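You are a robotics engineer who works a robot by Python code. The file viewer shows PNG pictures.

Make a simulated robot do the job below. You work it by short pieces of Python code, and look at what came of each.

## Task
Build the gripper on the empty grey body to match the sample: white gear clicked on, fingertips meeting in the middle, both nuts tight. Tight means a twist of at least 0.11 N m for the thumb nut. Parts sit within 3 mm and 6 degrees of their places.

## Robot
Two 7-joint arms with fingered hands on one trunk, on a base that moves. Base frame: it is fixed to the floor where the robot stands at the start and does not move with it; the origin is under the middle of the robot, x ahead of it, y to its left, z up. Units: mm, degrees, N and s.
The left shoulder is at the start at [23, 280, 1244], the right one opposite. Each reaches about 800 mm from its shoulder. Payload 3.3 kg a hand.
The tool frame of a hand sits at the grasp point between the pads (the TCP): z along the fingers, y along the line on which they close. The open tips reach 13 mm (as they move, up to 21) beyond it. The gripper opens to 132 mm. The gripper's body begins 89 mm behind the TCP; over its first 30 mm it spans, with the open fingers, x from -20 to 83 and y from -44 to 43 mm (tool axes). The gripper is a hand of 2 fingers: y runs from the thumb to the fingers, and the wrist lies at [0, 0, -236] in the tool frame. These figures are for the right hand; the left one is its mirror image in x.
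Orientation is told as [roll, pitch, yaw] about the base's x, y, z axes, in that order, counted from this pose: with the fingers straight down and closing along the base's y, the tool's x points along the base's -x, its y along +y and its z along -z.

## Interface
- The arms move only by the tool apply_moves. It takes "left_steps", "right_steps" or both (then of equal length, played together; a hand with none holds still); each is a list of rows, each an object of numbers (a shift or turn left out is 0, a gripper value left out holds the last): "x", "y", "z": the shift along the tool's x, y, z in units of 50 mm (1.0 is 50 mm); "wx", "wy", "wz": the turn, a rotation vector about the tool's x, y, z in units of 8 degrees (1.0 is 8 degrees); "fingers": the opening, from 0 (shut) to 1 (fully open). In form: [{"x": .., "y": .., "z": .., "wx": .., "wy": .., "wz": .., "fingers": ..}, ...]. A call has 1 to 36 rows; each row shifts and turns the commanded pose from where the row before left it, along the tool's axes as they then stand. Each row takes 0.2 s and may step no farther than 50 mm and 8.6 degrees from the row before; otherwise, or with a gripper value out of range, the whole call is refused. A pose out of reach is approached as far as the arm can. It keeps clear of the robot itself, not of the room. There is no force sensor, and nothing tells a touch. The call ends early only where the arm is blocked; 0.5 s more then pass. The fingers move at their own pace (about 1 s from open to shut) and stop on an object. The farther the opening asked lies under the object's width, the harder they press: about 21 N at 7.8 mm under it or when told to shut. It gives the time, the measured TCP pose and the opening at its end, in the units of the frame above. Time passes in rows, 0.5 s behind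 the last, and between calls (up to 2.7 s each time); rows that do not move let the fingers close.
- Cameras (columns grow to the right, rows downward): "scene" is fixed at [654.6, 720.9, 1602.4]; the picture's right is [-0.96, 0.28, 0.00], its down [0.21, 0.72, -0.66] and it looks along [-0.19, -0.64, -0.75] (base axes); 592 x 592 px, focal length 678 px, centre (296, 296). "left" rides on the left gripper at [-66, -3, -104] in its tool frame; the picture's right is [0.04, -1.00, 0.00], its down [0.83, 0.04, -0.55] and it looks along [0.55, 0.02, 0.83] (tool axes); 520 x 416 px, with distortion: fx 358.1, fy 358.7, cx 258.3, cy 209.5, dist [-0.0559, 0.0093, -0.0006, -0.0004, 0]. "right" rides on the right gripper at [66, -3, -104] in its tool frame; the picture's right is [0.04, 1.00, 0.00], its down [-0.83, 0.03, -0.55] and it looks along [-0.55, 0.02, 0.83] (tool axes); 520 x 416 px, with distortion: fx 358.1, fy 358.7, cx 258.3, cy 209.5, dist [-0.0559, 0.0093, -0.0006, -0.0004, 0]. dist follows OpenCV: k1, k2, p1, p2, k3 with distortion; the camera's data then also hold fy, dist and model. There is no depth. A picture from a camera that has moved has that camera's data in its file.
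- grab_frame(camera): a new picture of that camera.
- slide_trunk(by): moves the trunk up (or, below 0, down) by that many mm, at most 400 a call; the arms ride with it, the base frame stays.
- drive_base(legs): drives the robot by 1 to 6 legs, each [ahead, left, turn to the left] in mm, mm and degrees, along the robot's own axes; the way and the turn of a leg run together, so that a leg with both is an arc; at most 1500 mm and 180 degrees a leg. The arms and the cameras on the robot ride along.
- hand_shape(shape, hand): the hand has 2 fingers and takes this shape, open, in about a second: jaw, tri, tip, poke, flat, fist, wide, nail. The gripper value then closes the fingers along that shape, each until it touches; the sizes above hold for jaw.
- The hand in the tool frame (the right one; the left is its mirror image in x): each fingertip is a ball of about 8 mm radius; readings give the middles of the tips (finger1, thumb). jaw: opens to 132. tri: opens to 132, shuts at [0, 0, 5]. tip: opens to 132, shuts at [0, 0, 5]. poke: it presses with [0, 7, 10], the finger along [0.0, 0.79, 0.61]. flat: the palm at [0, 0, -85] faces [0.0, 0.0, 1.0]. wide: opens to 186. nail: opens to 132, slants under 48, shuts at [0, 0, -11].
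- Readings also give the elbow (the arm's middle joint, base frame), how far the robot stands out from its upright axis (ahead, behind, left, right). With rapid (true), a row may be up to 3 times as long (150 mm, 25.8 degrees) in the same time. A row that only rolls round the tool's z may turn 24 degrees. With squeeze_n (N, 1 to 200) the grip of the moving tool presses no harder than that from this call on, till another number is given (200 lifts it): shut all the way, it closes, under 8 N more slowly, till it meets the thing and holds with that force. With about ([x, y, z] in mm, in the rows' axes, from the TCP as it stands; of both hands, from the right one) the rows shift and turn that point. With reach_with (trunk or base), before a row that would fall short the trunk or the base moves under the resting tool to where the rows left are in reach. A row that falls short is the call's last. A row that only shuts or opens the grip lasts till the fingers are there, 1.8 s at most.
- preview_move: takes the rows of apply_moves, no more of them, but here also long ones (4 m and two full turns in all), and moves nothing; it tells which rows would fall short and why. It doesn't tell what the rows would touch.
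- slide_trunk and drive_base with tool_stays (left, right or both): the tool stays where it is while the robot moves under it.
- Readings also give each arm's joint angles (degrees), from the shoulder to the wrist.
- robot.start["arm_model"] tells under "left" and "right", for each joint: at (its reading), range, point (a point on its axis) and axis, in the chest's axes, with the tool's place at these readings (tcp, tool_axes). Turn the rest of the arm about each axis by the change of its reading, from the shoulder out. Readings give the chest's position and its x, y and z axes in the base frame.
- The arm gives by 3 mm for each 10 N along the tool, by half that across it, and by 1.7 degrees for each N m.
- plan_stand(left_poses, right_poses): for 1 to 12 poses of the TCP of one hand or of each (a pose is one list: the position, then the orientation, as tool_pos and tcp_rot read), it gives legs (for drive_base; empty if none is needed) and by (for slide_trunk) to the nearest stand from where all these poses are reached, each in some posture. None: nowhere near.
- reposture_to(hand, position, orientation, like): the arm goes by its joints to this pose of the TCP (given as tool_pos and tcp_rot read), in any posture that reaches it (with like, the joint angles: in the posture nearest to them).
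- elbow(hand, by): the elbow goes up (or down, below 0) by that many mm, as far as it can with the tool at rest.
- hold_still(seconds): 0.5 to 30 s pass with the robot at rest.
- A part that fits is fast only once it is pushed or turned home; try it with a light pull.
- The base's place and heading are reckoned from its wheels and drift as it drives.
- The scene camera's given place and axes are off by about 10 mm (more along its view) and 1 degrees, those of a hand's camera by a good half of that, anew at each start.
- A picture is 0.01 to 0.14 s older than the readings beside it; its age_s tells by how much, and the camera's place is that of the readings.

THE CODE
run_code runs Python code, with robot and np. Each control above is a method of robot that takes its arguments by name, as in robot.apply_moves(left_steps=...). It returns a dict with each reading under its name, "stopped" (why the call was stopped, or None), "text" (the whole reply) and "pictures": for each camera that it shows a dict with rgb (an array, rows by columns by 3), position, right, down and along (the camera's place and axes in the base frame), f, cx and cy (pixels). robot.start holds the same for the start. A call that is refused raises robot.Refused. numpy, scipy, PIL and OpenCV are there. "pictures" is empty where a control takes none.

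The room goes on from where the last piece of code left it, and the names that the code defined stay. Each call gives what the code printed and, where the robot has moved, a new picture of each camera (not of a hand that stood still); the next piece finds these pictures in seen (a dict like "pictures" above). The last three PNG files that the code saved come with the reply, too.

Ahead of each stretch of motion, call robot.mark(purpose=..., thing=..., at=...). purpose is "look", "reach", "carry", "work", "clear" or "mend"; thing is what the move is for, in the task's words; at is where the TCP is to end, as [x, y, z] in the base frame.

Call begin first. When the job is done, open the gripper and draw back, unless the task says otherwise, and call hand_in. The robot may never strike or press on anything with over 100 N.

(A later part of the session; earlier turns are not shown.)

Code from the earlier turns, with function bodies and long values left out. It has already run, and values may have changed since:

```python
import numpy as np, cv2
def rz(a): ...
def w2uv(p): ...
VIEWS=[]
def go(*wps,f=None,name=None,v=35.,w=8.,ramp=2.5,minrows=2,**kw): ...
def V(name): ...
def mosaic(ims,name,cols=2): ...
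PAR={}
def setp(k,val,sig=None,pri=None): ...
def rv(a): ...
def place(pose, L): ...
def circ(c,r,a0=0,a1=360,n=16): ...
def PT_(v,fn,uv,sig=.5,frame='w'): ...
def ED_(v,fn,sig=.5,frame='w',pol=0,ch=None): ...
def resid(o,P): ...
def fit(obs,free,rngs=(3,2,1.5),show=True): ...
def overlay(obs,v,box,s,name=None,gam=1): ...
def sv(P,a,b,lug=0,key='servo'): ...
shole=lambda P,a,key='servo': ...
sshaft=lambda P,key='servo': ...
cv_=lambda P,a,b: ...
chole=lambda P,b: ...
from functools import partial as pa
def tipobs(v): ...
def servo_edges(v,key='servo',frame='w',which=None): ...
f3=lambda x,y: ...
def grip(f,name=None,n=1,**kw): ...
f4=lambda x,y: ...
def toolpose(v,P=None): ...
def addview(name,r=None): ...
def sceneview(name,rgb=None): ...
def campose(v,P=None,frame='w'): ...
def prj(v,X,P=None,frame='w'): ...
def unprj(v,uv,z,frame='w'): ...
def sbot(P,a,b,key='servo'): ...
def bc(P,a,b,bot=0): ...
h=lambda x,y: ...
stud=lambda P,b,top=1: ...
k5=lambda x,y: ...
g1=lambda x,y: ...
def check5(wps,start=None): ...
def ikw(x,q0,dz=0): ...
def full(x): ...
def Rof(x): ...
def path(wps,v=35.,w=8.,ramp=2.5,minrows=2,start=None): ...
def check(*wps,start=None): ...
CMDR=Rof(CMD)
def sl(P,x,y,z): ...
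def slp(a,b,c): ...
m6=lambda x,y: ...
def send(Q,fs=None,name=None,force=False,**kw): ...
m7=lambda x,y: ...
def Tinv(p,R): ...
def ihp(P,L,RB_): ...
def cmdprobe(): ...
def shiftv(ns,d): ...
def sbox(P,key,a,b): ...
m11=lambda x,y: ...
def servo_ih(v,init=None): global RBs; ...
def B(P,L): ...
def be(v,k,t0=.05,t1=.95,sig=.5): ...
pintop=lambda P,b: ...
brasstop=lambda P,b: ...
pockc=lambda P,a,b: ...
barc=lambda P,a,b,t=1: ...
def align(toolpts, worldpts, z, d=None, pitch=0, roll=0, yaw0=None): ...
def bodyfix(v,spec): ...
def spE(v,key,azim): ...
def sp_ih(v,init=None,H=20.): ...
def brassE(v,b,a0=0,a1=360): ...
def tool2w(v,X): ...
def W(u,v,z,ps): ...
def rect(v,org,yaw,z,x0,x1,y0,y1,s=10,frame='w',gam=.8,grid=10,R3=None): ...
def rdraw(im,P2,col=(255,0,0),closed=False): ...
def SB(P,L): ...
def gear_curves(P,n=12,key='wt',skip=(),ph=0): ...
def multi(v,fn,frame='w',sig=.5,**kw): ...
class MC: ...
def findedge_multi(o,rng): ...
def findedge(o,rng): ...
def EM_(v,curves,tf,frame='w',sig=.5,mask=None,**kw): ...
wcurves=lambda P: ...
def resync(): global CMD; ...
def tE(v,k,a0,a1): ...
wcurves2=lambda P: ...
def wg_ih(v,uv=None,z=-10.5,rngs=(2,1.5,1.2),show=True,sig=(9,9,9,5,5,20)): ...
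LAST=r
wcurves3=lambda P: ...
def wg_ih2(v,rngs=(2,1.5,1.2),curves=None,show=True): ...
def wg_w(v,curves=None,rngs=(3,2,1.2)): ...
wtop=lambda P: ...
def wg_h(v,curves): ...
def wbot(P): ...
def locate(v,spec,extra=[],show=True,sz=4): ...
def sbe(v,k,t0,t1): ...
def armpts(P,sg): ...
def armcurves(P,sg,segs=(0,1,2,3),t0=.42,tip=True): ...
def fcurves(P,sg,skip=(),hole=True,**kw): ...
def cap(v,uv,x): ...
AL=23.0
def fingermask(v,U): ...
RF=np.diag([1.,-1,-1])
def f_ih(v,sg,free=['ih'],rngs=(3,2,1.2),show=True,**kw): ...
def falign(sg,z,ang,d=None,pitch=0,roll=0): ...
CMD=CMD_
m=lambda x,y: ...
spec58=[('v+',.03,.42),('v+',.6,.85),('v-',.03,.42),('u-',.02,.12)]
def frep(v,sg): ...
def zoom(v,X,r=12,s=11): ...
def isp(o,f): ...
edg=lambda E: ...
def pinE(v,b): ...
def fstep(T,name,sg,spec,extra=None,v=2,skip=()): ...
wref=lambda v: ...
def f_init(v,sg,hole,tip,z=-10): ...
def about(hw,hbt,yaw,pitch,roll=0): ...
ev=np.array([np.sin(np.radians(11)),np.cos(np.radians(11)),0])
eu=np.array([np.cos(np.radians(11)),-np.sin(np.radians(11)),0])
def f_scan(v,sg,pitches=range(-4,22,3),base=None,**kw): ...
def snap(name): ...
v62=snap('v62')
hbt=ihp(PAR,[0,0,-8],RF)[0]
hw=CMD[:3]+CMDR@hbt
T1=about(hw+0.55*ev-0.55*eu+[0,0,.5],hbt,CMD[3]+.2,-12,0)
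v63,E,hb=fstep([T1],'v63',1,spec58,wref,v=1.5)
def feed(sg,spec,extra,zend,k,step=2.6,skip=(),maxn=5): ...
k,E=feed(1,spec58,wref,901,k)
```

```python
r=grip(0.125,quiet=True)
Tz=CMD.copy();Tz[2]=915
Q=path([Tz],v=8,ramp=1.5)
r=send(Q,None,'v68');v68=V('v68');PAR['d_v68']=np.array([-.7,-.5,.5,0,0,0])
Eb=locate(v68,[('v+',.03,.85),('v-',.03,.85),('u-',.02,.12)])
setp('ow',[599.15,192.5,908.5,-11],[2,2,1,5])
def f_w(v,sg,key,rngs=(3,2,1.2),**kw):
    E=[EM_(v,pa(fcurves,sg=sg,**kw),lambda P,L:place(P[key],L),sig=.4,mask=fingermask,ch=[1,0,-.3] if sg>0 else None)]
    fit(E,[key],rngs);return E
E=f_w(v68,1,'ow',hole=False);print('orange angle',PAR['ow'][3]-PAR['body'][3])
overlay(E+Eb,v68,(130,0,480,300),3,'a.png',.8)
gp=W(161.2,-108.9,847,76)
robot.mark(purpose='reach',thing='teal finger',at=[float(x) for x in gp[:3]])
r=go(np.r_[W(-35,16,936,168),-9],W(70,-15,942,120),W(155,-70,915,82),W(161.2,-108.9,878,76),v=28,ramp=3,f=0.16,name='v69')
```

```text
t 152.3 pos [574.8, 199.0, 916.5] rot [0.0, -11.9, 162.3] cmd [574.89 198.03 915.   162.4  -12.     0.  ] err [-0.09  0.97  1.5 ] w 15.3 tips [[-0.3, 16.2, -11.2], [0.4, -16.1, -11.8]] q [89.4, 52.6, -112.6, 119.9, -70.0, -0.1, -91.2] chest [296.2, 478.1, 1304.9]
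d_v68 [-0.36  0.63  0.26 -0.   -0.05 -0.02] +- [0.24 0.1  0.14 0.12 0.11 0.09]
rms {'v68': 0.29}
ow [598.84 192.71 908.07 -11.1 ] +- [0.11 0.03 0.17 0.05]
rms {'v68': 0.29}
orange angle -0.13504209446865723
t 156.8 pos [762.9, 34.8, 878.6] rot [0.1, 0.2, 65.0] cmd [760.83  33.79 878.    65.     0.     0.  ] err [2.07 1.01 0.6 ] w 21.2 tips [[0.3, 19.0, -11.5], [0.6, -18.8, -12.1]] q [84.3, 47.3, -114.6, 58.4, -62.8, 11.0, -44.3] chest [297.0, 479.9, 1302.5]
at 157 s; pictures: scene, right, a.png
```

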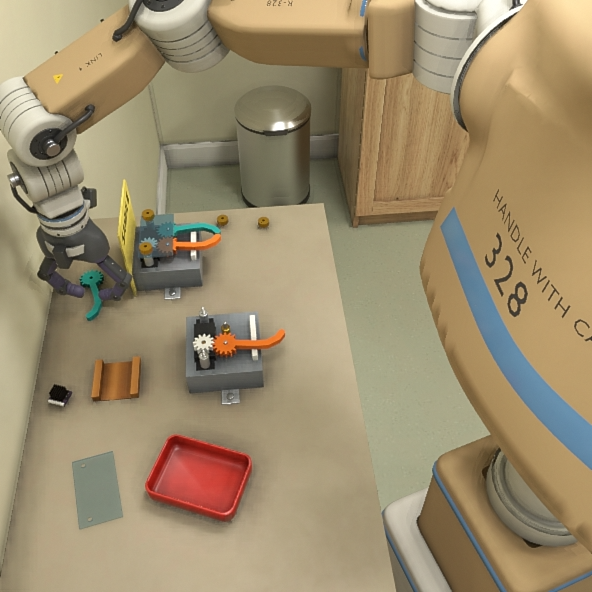

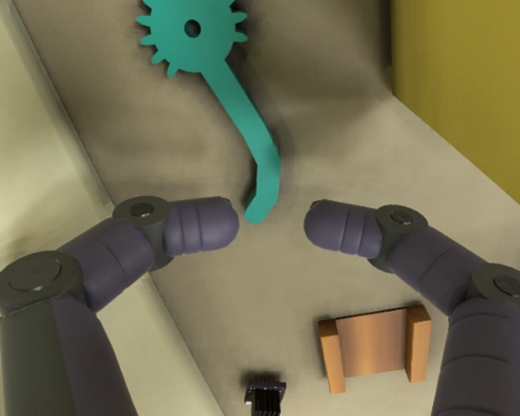

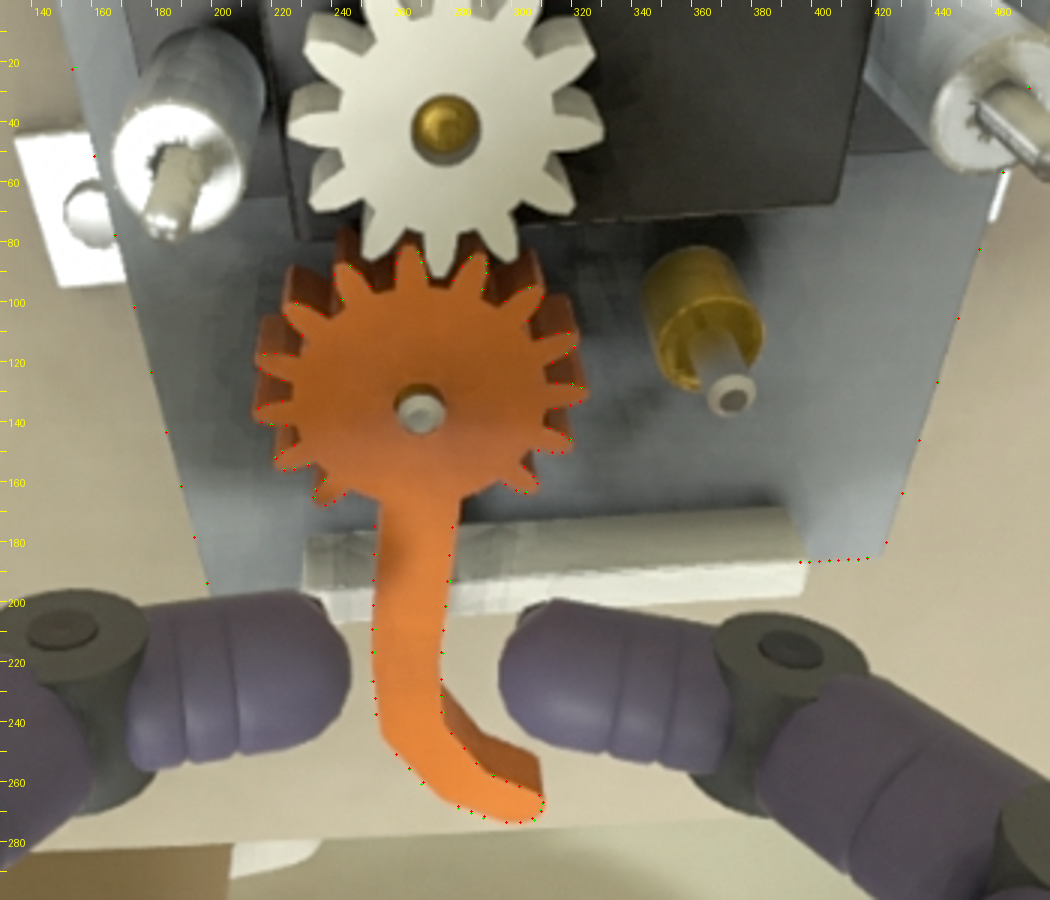

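```python
v69=V('v69')
h0=unprj(v69,(193,28.5),858.4);t0=unprj(v69,(256,213),858.4);d=t0-h0;A=armpts(PAR,-1)[4]
setp('tw',np.r_[h0,np.degrees(np.arctan2(d[1],d[0])-np.arctan2(A[1],A[0]))],[5,5,.3,10]);print(PAR['tw'])
E=f_w(v69,-1,'tw')
overlay(E,v69,(120,0,330,240),4.4,'a.png',.8)
print('hole',w2uv(PAR['tw']),'ang',PAR['tw'][3]+11)
print('sign foot',w2uv(unprj(v69,(391,95),850.6)),w2uv(unprj(v69,(391,5),850.6)),'table edge',w2uv(unprj(v69,(10,2),850.6)),w2uv(unprj(v69,(226,414),850.6)))
print('cable',[w2uv(unprj(v69,p,850.6)) for p in ((318,320),(425,305),(331,392),(426,380))],'driver',w2uv(unprj(v69,(265,380),855)))
A=armpts(PAR,-1);mid=place(PAR['tw'],(A[2]+A[3])/2)[0];d=place(PAR['tw'],A[3])[0]-place(PAR['tw'],A[2])[0];gy=np.degrees(np.arctan2(d[1],d[0]));print(mid,w2uv(mid),gy)
```

```text
[762.34 -26.34 858.4  -88.94]
tw [762.69 -26.48 857.96 -89.27] +- [0.04 0.03 0.12 0.05]
rms {'v69': 0.22}
hole [ 174.52 -167.71] ang -78.27128581842547
sign foot [ 109.89 -130.27] [ 109.28 -160.65] table edge [ 232.25 -188.49] [229.15  79.8 ]
cable [array([151.38, -10.34]), array([91.41, -8.69]), array([150.95,  67.65]), array([85.99, 69.57])] driver [191.14  34.93]
[761.21  34.13 857.96] [ 161.51 -108.5 ] 64.28207692741064
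at 157 s; pictures: a.png
```

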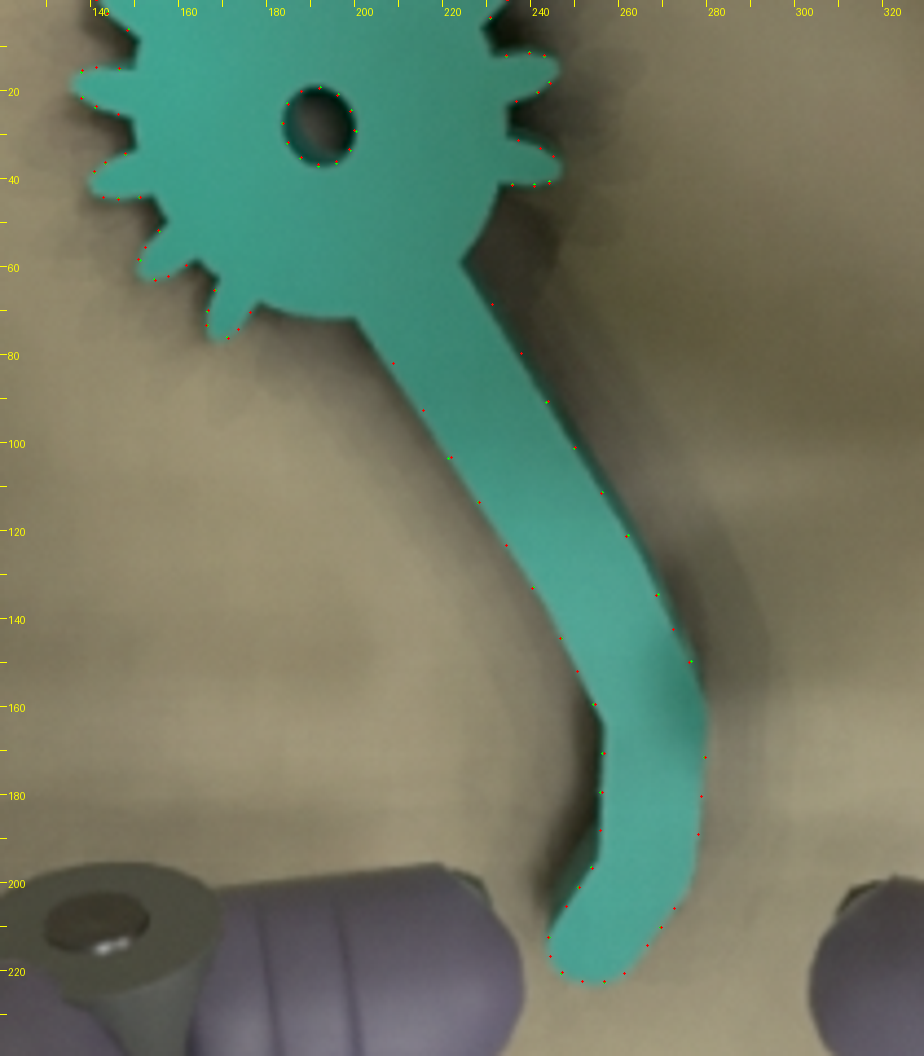

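```python
T=np.array([mid[0],mid[1],846.4,gy,0,0])
Q=path([T],v=10,ramp=1.5)
r=send(np.vstack([Q,Q[-1:]]),None,quiet=True)
r=grip(0.0,n=2,squeeze_n=5)
robot.mark(purpose='carry',thing='teal finger',at=[float(x) for x in W(160.5,-52,849,65.3)[:3]])
r=go(np.r_[W(161.4,-104,849.2,gy+11)],W(160.5,-52,849.2,gy+1),v=12,ramp=2,name='v70')
```

```text
t 159.6 pos [763.1, 35.5, 847.7] rot [0.4, 0.3, 64.4] cmd [761.21  34.13 846.4   64.28   0.     0.  ] err [1.89 1.37 1.3 ] w 5.1 tips [[0.2, 8.3, -11.4], [0.7, -12.1, -12.5]] q [79.6, 44.4, -114.9, 52.7, -59.0, 12.5, -45.0] chest [297.0, 479.9, 1302.5]
t 161.4 pos [771.9, 91.4, 849.2] rot [0.1, 0.2, 54.5] cmd [771.    89.78 849.2   54.28   0.     0.  ] err [0.9  1.62 0.  ] w 5.0 tips [[0.2, 8.3, -11.4], [0.7, -12.1, -12.5]] q [78.7, 40.5, -109.2, 57.1, -62.6, 6.4, -28.9] chest [297.1, 480.2, 1302.5]
at 161 s; pictures: scene, right
```

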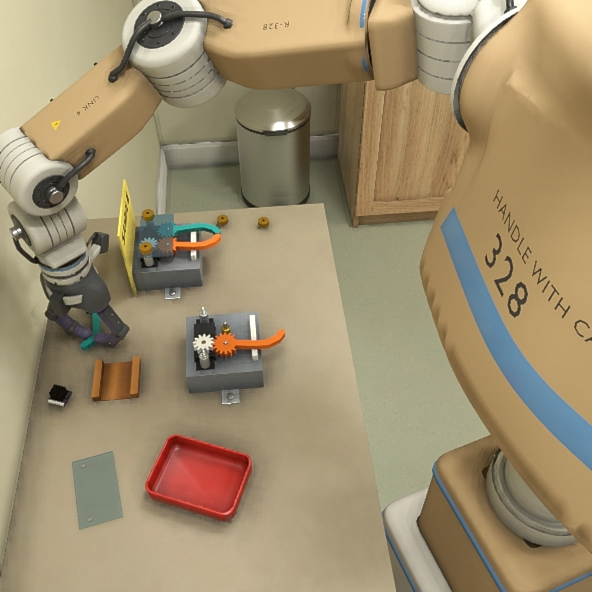

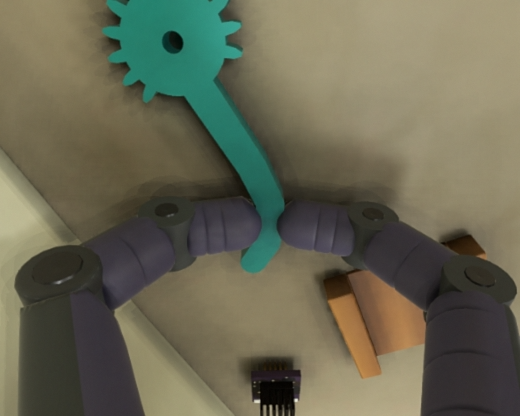

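```python
v70=V('v70')
h0=unprj(v70,(172.5,42),858.3);t0=unprj(v70,(254,261),860);d=t0-h0;A=armpts(PAR,-1)[4]
setp('tw',np.r_[h0,np.degrees(np.arctan2(d[1],d[0])-np.arctan2(A[1],A[0])),0,0],[5,5,1,10,3,3])
E=f_w(v70,-1,'tw')
at=np.degrees(np.arctan2(-PAR['arm'][0],PAR['arm'][4]))%360
gp=place(PAR['tw'],[AL*np.cos(np.radians(at)),AL*np.sin(np.radians(at)),0])[0];gy=PAR['tw'][3]+at;print(gp,w2uv(gp),gy)
r=grip(0.16,quiet=True)
robot.mark(purpose='reach',thing='teal finger',at=[float(gp[0]),float(gp[1]),847])
r=go(np.r_[CMD[:2],858,CMD[3]],np.r_[(CMD[:2]+gp[:2])/2,866,(CMD[3]+gy)/2],np.r_[gp[:2],863,gy],v=14,ramp=2,name='v71')
v71=V('v71')
p0=(np.r_[PAR['tw'][:2],858]-CMD[:3])@CMDR
setp('ih',[*p0,0,0,at-180],[9,9,.7,.1,.1,20])
E=f_ih(v71,-1,rngs=(6,4,3,2,1.2))
gpt=ihp(PAR,[AL*np.cos(np.radians(at)),AL*np.sin(np.radians(at)),0],RF)[0];print('grip point in tool',gpt,at-180)
overlay(E,v71,(190,60,360,310),4.2,'a.png',.8)
```

```text
tw [762.68  29.72 856.32 -99.62   2.57  -0.43] +- [0.06 0.02 0.25 0.05 0.19 0.52]
rms {'v70': 0.26}
[764.34  52.64 857.36] [161.04 -89.73] 85.85951983443334
t 164.1 pos [764.9, 54.6, 863.8] rot [0.4, -0.2, 85.9] cmd [764.34  52.64 863.    85.86   0.     0.  ] err [0.56 1.96 0.8 ] w 20.5 tips [[-0.8, 18.2, -11.3], [-0.4, -18.6, -11.2]] q [83.8, 44.5, -117.3, 58.7, -59.9, 11.9, -61.5] chest [297.0, 479.9, 1302.5]
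ih [23.22  0.33  7.64  0.07  0.06  5.44] +- [0.08 0.03 0.2  0.09 0.09 0.04]
rms {'v71': 0.22}
grip point in tool [0.22 0.34 7.67] 5.475678290315017
at 164 s; pictures: scene, right, a.png
```

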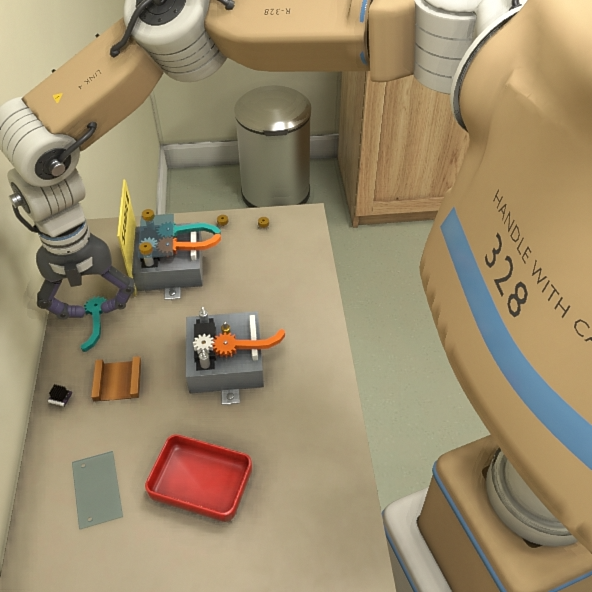

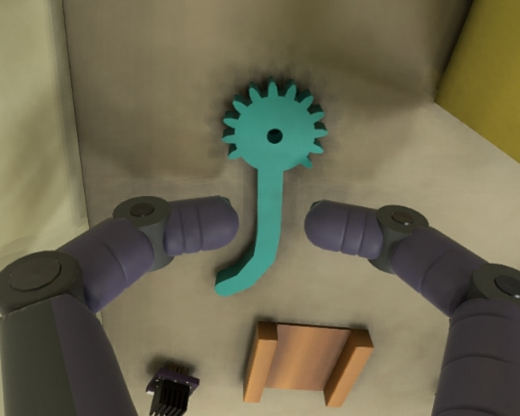

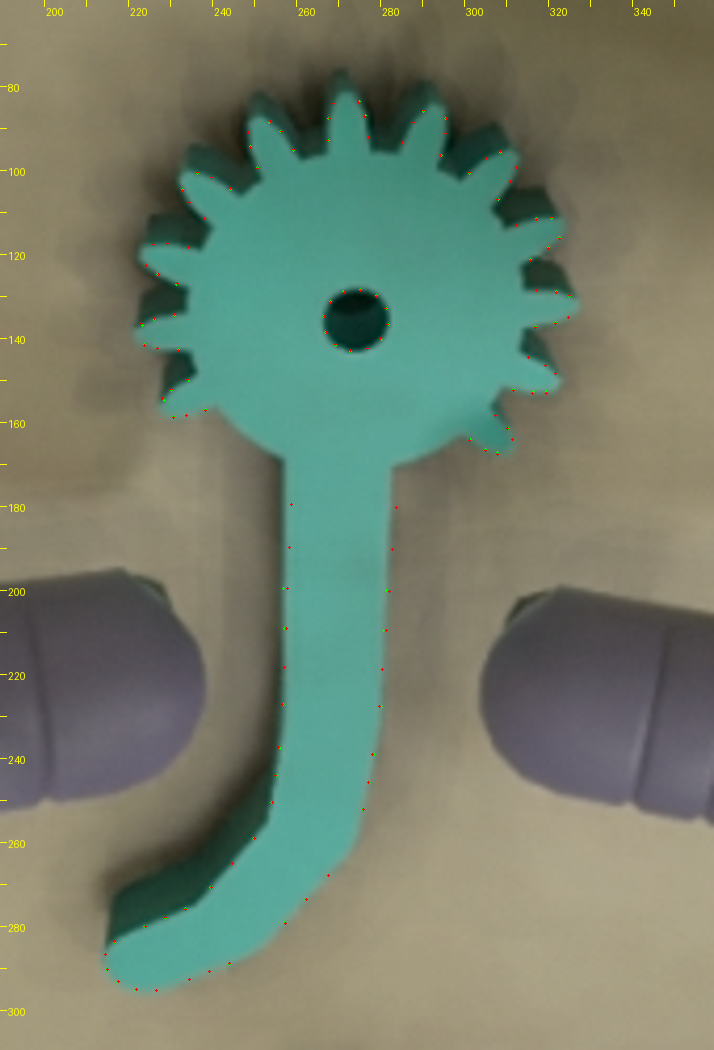

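```python
T=CMD.copy();T[:3]+=CMDR@np.array([0.0,0.6,18.0])
Q=path([T],v=8,ramp=1.5)
r=send(np.vstack([Q,Q[-1:]]),None,quiet=True)
r=grip(0.0,'v72',n=2,squeeze_n=6)
robot.mark(purpose='carry',thing='teal finger',at=[570,163,899])
T[2]+=20
r=go(T,v=8,ramp=1,name='v73')
ims=[]
setp('ih',[22.9,-1,-10.3,0,0,5.4],[9,9,9,5,5,20])
for n in ('v72','v73'):
    v=V(n);E=f_ih(v,-1,rngs=(4,3,2,1.2));ims.append(overlay(E,v,(190,85,360,335),3,None,.8))
mosaic(ims,'a.png',2)
```

```text
t 166.2 pos [764.0, 53.6, 846.9] rot [-0.1, 0.0, 86.0] cmd [763.74  52.68 845.    85.86   0.     0.  ] err [0.26 0.92 1.9 ] w 6.4 tips [[-0.1, 10.9, -10.1], [-0.2, -11.8, -12.1]] q [81.0, 43.6, -117.3, 56.6, -57.2, 11.7, -61.8] chest [296.5, 480.4, 1302.5]
t 167.4 pos [764.0, 52.0, 865.4] rot [-0.1, 0.0, 86.1] cmd [763.74  52.68 865.    85.86   0.     0.  ] err [ 0.26 -0.68  0.4 ] w 6.5 tips [[0.1, 9.7, -11.3], [-0.3, -12.4, -12.4]] q [83.8, 45.5, -116.7, 60.1, -59.7, 10.8, -61.3] chest [297.0, 479.9, 1302.5]
ih [22.5  -0.08 -9.78  0.24  0.05  5.84] +- [0.13 0.03 0.27 0.19 0.14 0.04]
rms {'v72': 0.2}
ih [ 22.18  -0.23 -10.38  -0.87   0.18   6.67] +- [0.13 0.03 0.27 0.19 0.14 0.04]
rms {'v73': 0.2}
at 167 s; pictures: scene, right, a.png
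```

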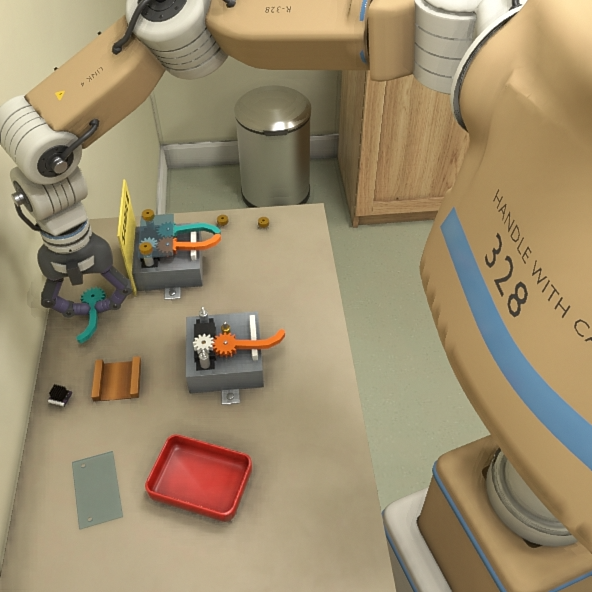

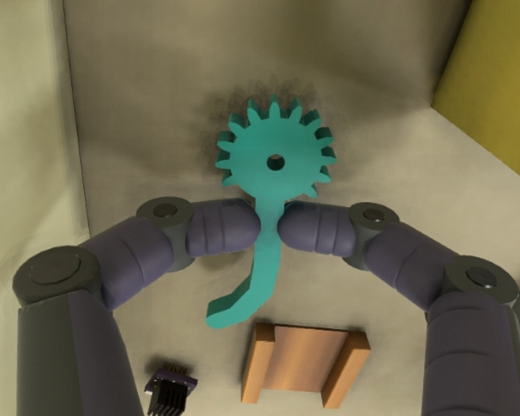

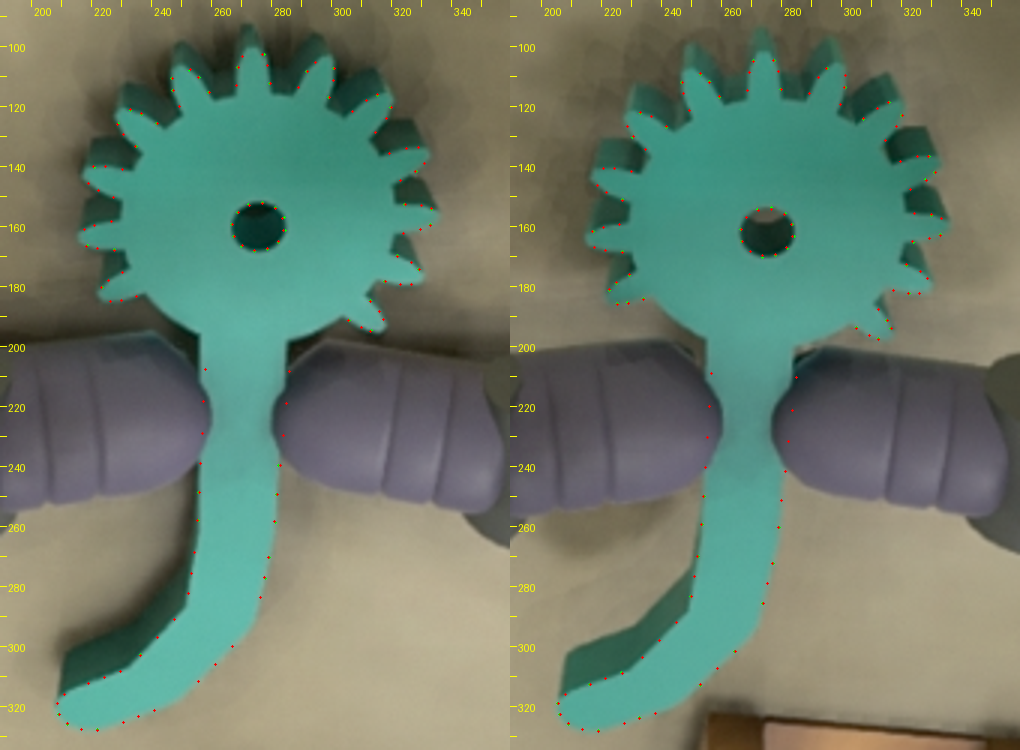

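```python
CMD_=CMD.copy();CMD[3]=175;T=falign(-1,912,0.0,np.array([-.3,.5,0,0,0,0]));CMD=CMD_;print(T)
Q=path([W(156,-65,900,99),W(120,-30,935,115),W(20,-15,940,160),np.r_[T[:2],926,T[3]]],v=22,ramp=3)
Q2=path([T],v=5,ramp=1,start=Q[-1])
r=send(np.vstack([Q,Q2]),None,'v74');v74=V('v74')
E=f_ih(v74,-1,rngs=(4,3,2,1.2))
overlay(E,v74,(60,0,450,340),2.8,'a.png',.8)
```

```text
[571.18 161.89 912.   175.7    0.     0.  ]
t 172.6 pos [572.3, 159.5, 913.3] rot [0.1, -0.1, 175.6] cmd [571.18 161.89 912.   175.7    0.     0.  ] err [ 1.12 -2.39  1.3 ] w 6.5 tips [[0.1, 9.7, -11.3], [-0.3, -12.4, -12.4]] q [97.2, 58.9, -124.7, 132.0, -65.5, -16.1, -101.2] chest [296.3, 480.0, 1300.5]
ih [ 22.38  -0.27 -10.77  -1.23   0.56   6.84] +- [0.13 0.03 0.27 0.19 0.14 0.04]
rms {'v74': 0.22}
at 173 s; pictures: scene, right, a.png
```

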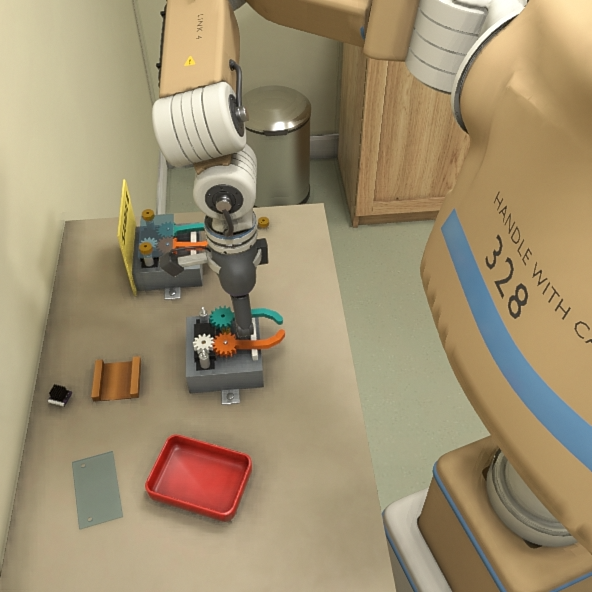

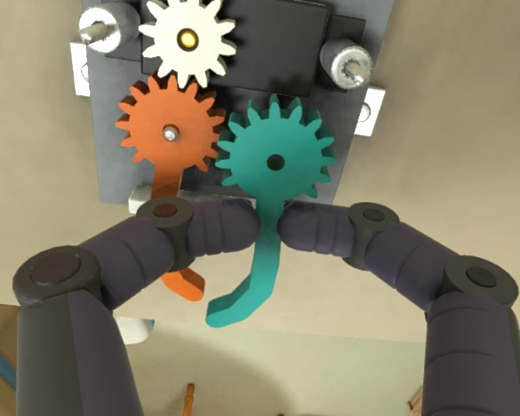

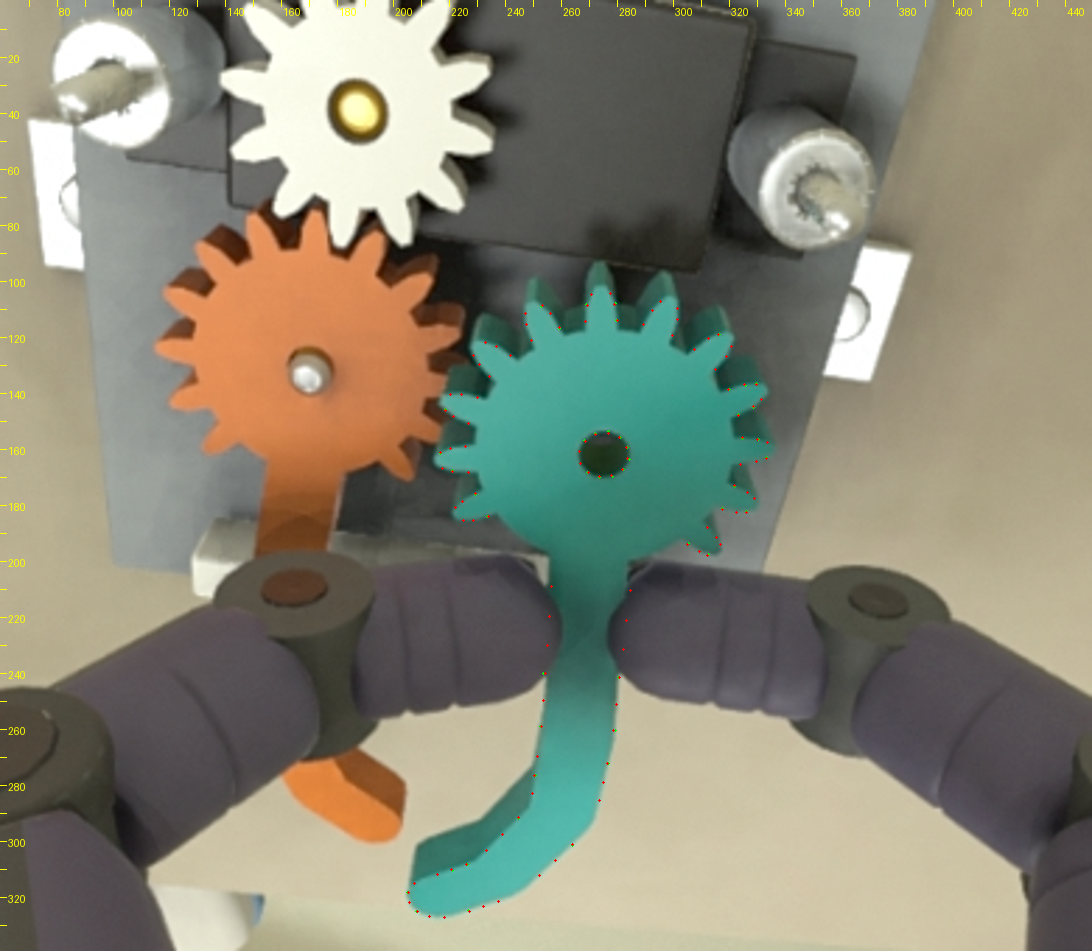

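```python
m=lambda x,y:(60+x/2.8-.5,y/2.8-.5)
O74=[PT_(v74,pa(pintop,b=1),m(308,380),.4),PT_(v74,pa(stud,b=-1),m(843,218),1.5),PT_(v74,pa(stud,b=1),m(72,100),1.5)]
setp('d_v74',[0,0,0,0,0,0],[2,2,2,.1,.1,.1]);fit(O74,['d_v74'],(2,))
spec74=[('v+',.03,.42),('v-',.05,.3),('v-',.6,.95),('u-',.86,.98)]
E74=locate(v74,spec74,O74[:1])
frep(v74,-1)
w_old,o_old=PAR['wgw'].copy(),PAR['ow'].copy()
setp('wgw',w_old,[2,2,.2,10,.2,.2]);Ew=wg_w(v74,lambda P:gear_curves(P,skip=(4,5,6,7,8))+[circ([0,0,0],P['wt'][5],n=14)])
setp('ow',o_old,[2,2,.3,5]);Eo=[EM_(v74,lambda P:gear_curves(P,16,'ft',skip=(7,8,9,11,12,13)),lambda P,L:place(P['ow'],L),sig=.4,ch=[1,0,-.3])];fit(Eo,['ow'],(2,1.2))
print(w_old,o_old)
overlay(E74+Ew+Eo,v74,(70,0,410,220),3.2,'a.png',.8)
zoom(v74,pintop(PAR,1),12,20).save('b.png')
```

```text
d_v74 [ 0.22 -0.53 -0.48 -0.   -0.   -0.02] +- [0.24 0.2  0.63 0.1  0.1  0.1 ]
rms {'v74': 0.79}
d_v74 [ 0.25 -0.62  0.32  0.02 -0.02 -0.05] +- [0.19 0.1  0.14 0.1  0.11 0.08]
rms {'v74': 0.39}
hole bottom [593.83 159.66 915.09] pin [593.03 160.84 911.09] angle -0.22 top z 923.09 tilt [-0.7 -1.2]
wgw [626.1  183.24 909.41 193.79   0.02   0.02] +- [0.03 0.04 0.17 0.1  0.2  0.2 ]
rms {'v74': 0.19}
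ow [598.95 192.77 907.9  -11.14] +- [0.09 0.07 0.23 0.08]
rms {'v74': 0.19}
[626.08 183.49 909.22 193.95   0.01  -0.  ] [598.84 192.71 908.07 -11.1 ]
at 173 s; pictures: a.png, b.png
```

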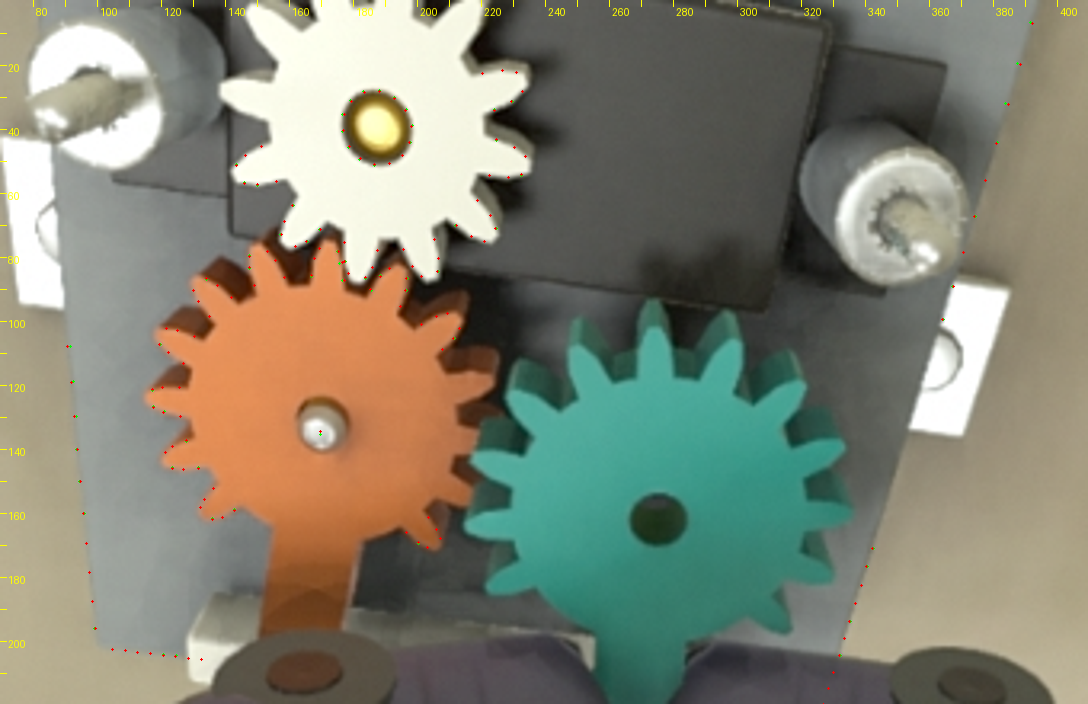

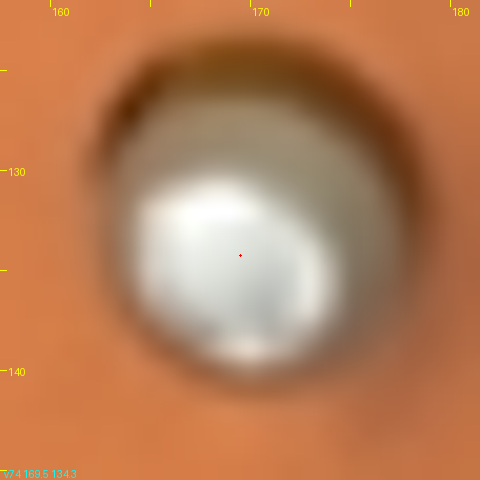

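```python
oref=lambda v:wref2(v)+[EM_(v,lambda P:gear_curves(P,16,'ft',skip=(7,8,9,10,11,12,13,14)),lambda P,L:place(P['ow'],L),sig=.6,ch=[1,0,-.3])]
wref2=lambda v:[EM_(v,lambda P:gear_curves(P,skip=(4,5,6,7,8))+[circ([0,0,0],P['wt'][5],n=14)],lambda P,L:place(P['wgw'],L),sig=.6)]
T=CMD.copy();T[:3]+=[-0.75,0.85,-3.2];T[3]+=0.15
Q=path([T],v=1.6,ramp=1)
r=send(Q,[0.0]*len(Q),'v75',squeeze_n=9);v75=V('v75');PAR['d_v75']=PAR['d_v74'].copy()
Eb=locate(v75,spec74,oref(v75));E=f_ih(v75,-1);hb=frep(v75,-1)
k=76
e=pintop(PAR,-1)[0]-hb
if np.linalg.norm(e[:2])>.35:
    T=CMD.copy();T[:2]+=.65*e[:2];T[2]+=min(0,e[2])-0.4
    vv,E,hb=fstep([T],'v%d'%k,-1,spec74,oref,v=1.3);k+=1
overlay(E,VIEWS[-1],(140,60,360,340),3.4,'a.png',.8)
```

```text
t 173.9 pos [570.6, 163.8, 909.0] rot [0.1, -0.1, 175.6] cmd [570.43 162.74 908.8  175.85   0.     0.  ] err [0.17 1.06 0.2 ] w 4.6 tips [[-0.6, 8.8, -11.2], [0.1, -11.9, -12.0]] q [96.4, 58.3, -124.8, 131.9, -65.1, -16.8, -100.9] chest [296.3, 480.0, 1300.5]
d_v75 [-0.29  0.4   0.21 -0.01 -0.05 -0.19] +- [0.04 0.05 0.09 0.06 0.1  0.05]
rms {'v75': 0.31}
ih [ 22.39   0.3  -10.45   1.96   0.68   7.2 ] +- [0.13 0.03 0.27 0.19 0.14 0.04]
rms {'v75': 0.21}
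hole bottom [592.58 161.4  911.48] pin [593.03 160.84 911.09] angle -0.58 top z 919.48 tilt [-0.6  2. ]
t 174.4 pos [570.9, 163.4, 909.1] rot [0.1, -0.1, 175.7] cmd [570.72 162.37 908.01 175.85   0.     0.  ] err [0.18 1.03 1.09] w 4.6 tips [[-0.6, 8.8, -11.2], [0.1, -11.9, -12.0]] q [96.5, 58.4, -124.7, 131.8, -65.1, -16.8, -101.1] chest [296.3, 480.0, 1300.5]
d_v76 [-0.24  0.36  1.08  0.03 -0.02 -0.17] +- [0.04 0.05 0.09 0.06 0.09 0.05]
rms {'v76': 0.25}
ih [ 22.41   0.3  -10.49   1.96   0.7    7.19] +- [0.13 0.03 0.27 0.19 0.14 0.04]
rms {'v76': 0.21}
hole bottom [592.95 161.01 911.59] pin [593.03 160.84 911.09] angle -0.55 top z 919.58 tilt [-0.6  2. ]
at 174 s; pictures: scene, right, a.png
```

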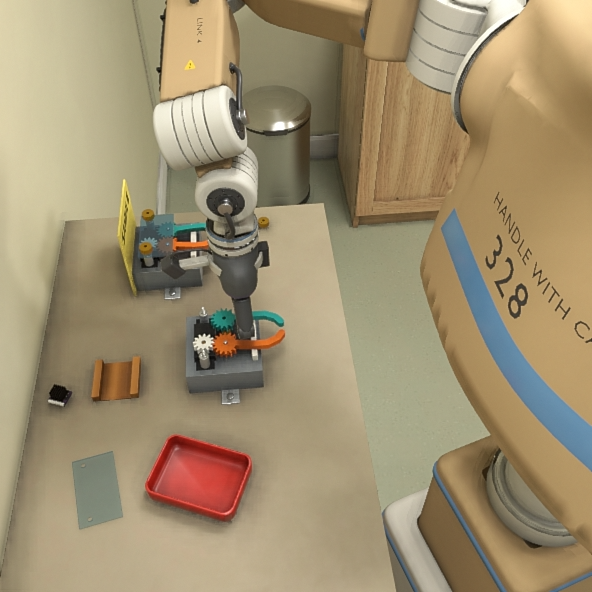

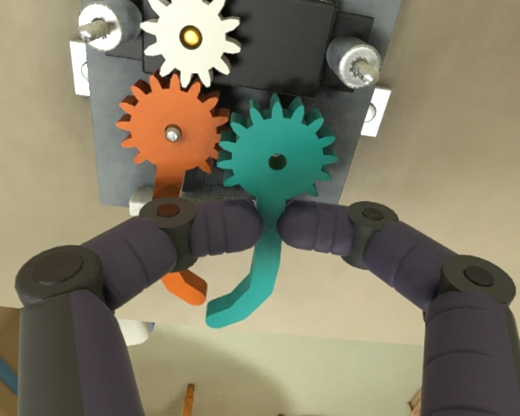

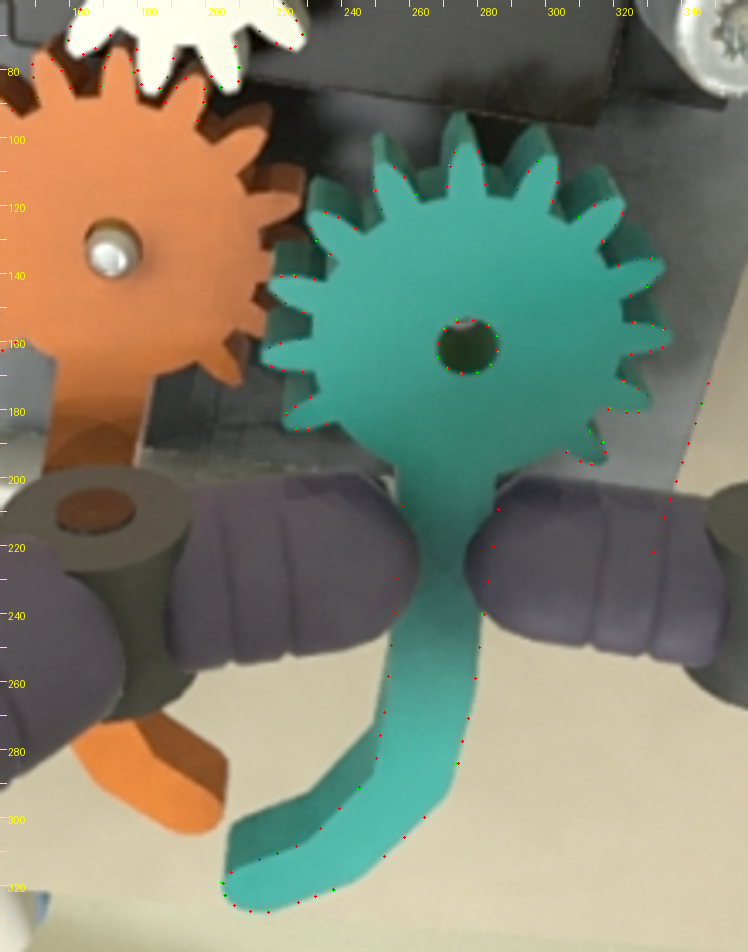

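```python
k,E=feed(-1,spec74,oref,901.3,k,step=2.8)
overlay(E,VIEWS[-1],(120,60,360,340),3.4,'a.png',.8)
```

```text
t 175.5 pos [572.1, 162.7, 907.6] rot [0.1, -0.1, 175.6] cmd [570.78 162.25 905.21 175.85   0.     0.  ] err [1.32 0.45 2.39] w 4.8 tips [[-0.6, 8.8, -11.2], [0.1, -11.9, -12.0]] q [95.9, 58.2, -124.8, 131.4, -64.7, -17.2, -101.3] chest [296.3, 480.0, 1300.5]
d_v77 [-0.33  1.    1.02 -0.12  0.09 -0.25] +- [0.04 0.05 0.09 0.06 0.1  0.05]
rms {'v77': 0.36}
ih [ 22.24   0.41 -10.88   1.82   1.74   7.61] +- [0.13 0.03 0.26 0.18 0.13 0.04]
rms {'v77': 0.25}
hole bottom [592.87 161.36 909.08] pin [593.03 160.84 911.09] angle -1.07 top z 917.07 tilt [-1.6  1.8]
t 176.7 pos [570.7, 163.7, 903.4] rot [0.1, -0.1, 175.6] cmd [570.88 161.89 902.41 175.85   0.     0.  ] err [-0.18  1.81  0.99] w 4.9 tips [[-0.6, 8.8, -11.2], [0.1, -11.9, -12.0]] q [95.0, 58.2, -124.9, 130.7, -64.1, -17.7, -102.0] chest [296.2, 480.0, 1300.5]
d_v78 [-0.32  0.74 -0.35 -0.03 -0.01 -0.16] +- [0.05 0.06 0.09 0.07 0.1  0.06]
rms {'v78': 0.36}
ih [22.43  0.34 -9.92  2.13 -1.42  7.54] +- [0.12 0.03 0.26 0.2  0.14 0.04]
rms {'v78': 0.23}
hole bottom [592.75 160.92 903.98] pin [593.03 160.84 911.09] angle -0.86 top z 911.98 tilt [1.5 2. ]
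catching
at 177 s; pictures: scene, right, a.png
```

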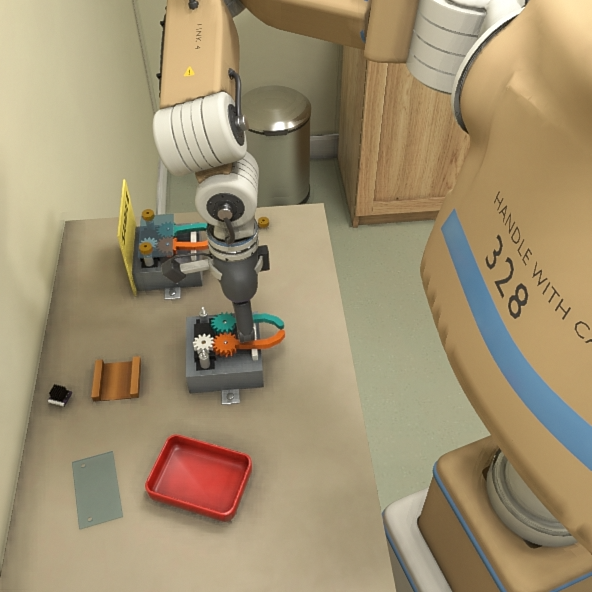

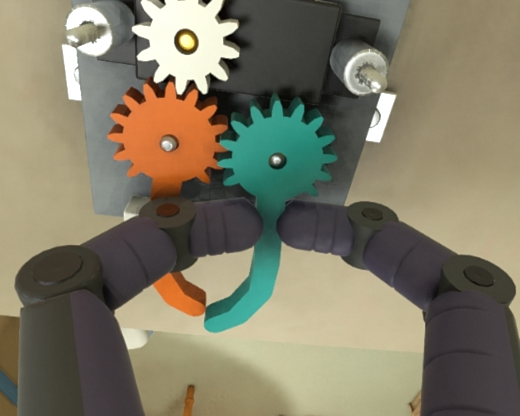

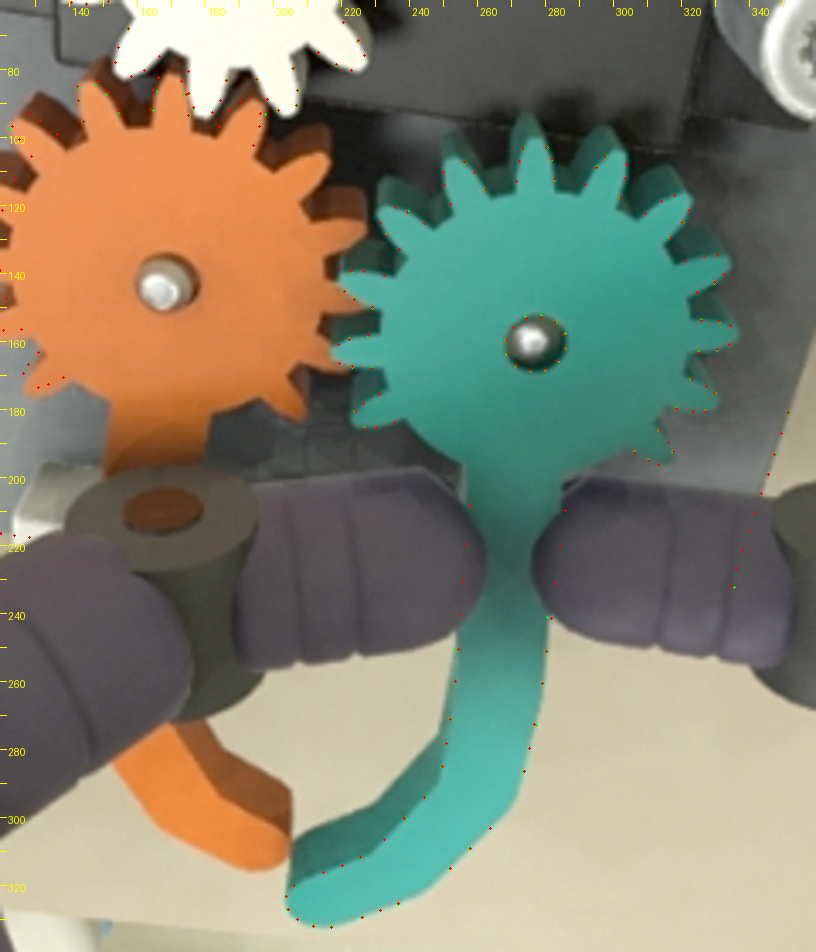

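```python
hbt=ihp(PAR,[0,0,-8],RF)[0];hw=CMD[:3]+CMDR@hbt
T1=about(hw+[0.15,0,-2.6],hbt,CMD[3]+.55,0,0)
vv,E,hb=fstep([T1],'v79',-1,spec74,oref,v=1.3)
r=grip(0.115,quiet=True)
robot.mark(purpose='clear',thing='teal finger',at=[float(CMD[0]),float(CMD[1]),930])
Tz=CMD.copy();Tz[2]=928
r=go(Tz,v=9,ramp=2,name='v80');v80=V('v80');PAR['d_v80']=np.array([-.3,0,.4,0,0,0])
Eb=locate(v80,[('v+',.03,.42),('v-',.05,.3),('v-',.6,.95),('u-',.75,.98),('u-',.02,.2)])
setp('ow',PAR['ow'],[2,2,1,5]);setp('tw',[593.0,160.9,908.3,-11.3],[2,2,1,5])
E=f_w(v80,1,'ow',hole=False)+f_w(v80,-1,'tw',hole=False)
def tipsrep():
    out=[]
    for k_,sg in (('ow',1),('tw',-1)):
        t=place(PAR[k_],armpts(PAR,sg)[4])[0];out.append(rz(-PAR['body'][3])@(t[:2]-PAR['body'][:2]));print(k_,'angle',round(PAR[k_][3]-PAR['body'][3],2),'top',round(PAR[k_][2]-PAR['body'][2],2),'tip',out[-1])
    print('gap',np.linalg.norm(out[0]-out[1])-2*PAR['arm'][8])
tipsrep()
overlay(E+Eb,v80,(80,0,400,300),3.4,'a.png',.8)
```

```text
t 177.6 pos [572.3, 162.0, 902.2] rot [0.0, -0.1, 176.2] cmd [571.02 161.67 899.81 176.4    0.     0.  ] err [1.28 0.33 2.39] w 4.9 tips [[-0.6, 8.8, -11.2], [0.1, -11.9, -12.0]] q [94.7, 58.3, -124.9, 130.6, -63.8, -17.9, -102.9] chest [296.2, 480.1, 1300.5]
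d_v79 [-1.1   1.31  0.43 -0.35 -0.07 -0.6 ] +- [0.05 0.06 0.11 0.07 0.11 0.06]
rms {'v79': 0.58}
ih [ 22.43   0.33 -10.83   1.91   1.16   7.51] +- [0.13 0.03 0.26 0.19 0.14 0.04]
rms {'v79': 0.24}
hole bottom [592.46 161.27 903.1 ] pin [593.03 160.84 911.09] angle -0.75 top z 911.1 tilt [-1.2  1.6]
t 180.6 pos [571.3, 161.5, 930.0] rot [-0.1, -0.2, 176.6] cmd [571.02 161.67 928.   176.4    0.     0.  ] err [ 0.28 -0.17  2.  ] w 14.8 tips [[0.1, 14.9, -11.2], [0.3, -15.3, -10.4]] q [99.8, 60.0, -123.1, 134.5, -68.4, -13.6, -100.2] chest [296.3, 480.0, 1300.5]
d_v80 [ 1.55 -0.3   1.05  0.01  0.    0.08] +- [0.19 0.13 0.16 0.11 0.11 0.08]
rms {'v80': 0.29}
ow [599.05 192.9  908.77 -11.5 ] +- [0.16 0.12 0.38 0.12]
rms {'v80': 0.21}
tw [591.49 160.67 904.44 -11.63] +- [0.12 0.07 0.2  0.09]
rms {'v80': 0.27}
ow angle -0.54 top 20.12 tip [-101.55    6.47]
tw angle -0.67 top 15.79 tip [-102.61   -4.97]
gap 2.424290323923895
at 181 s; pictures: scene, right, a.png
```

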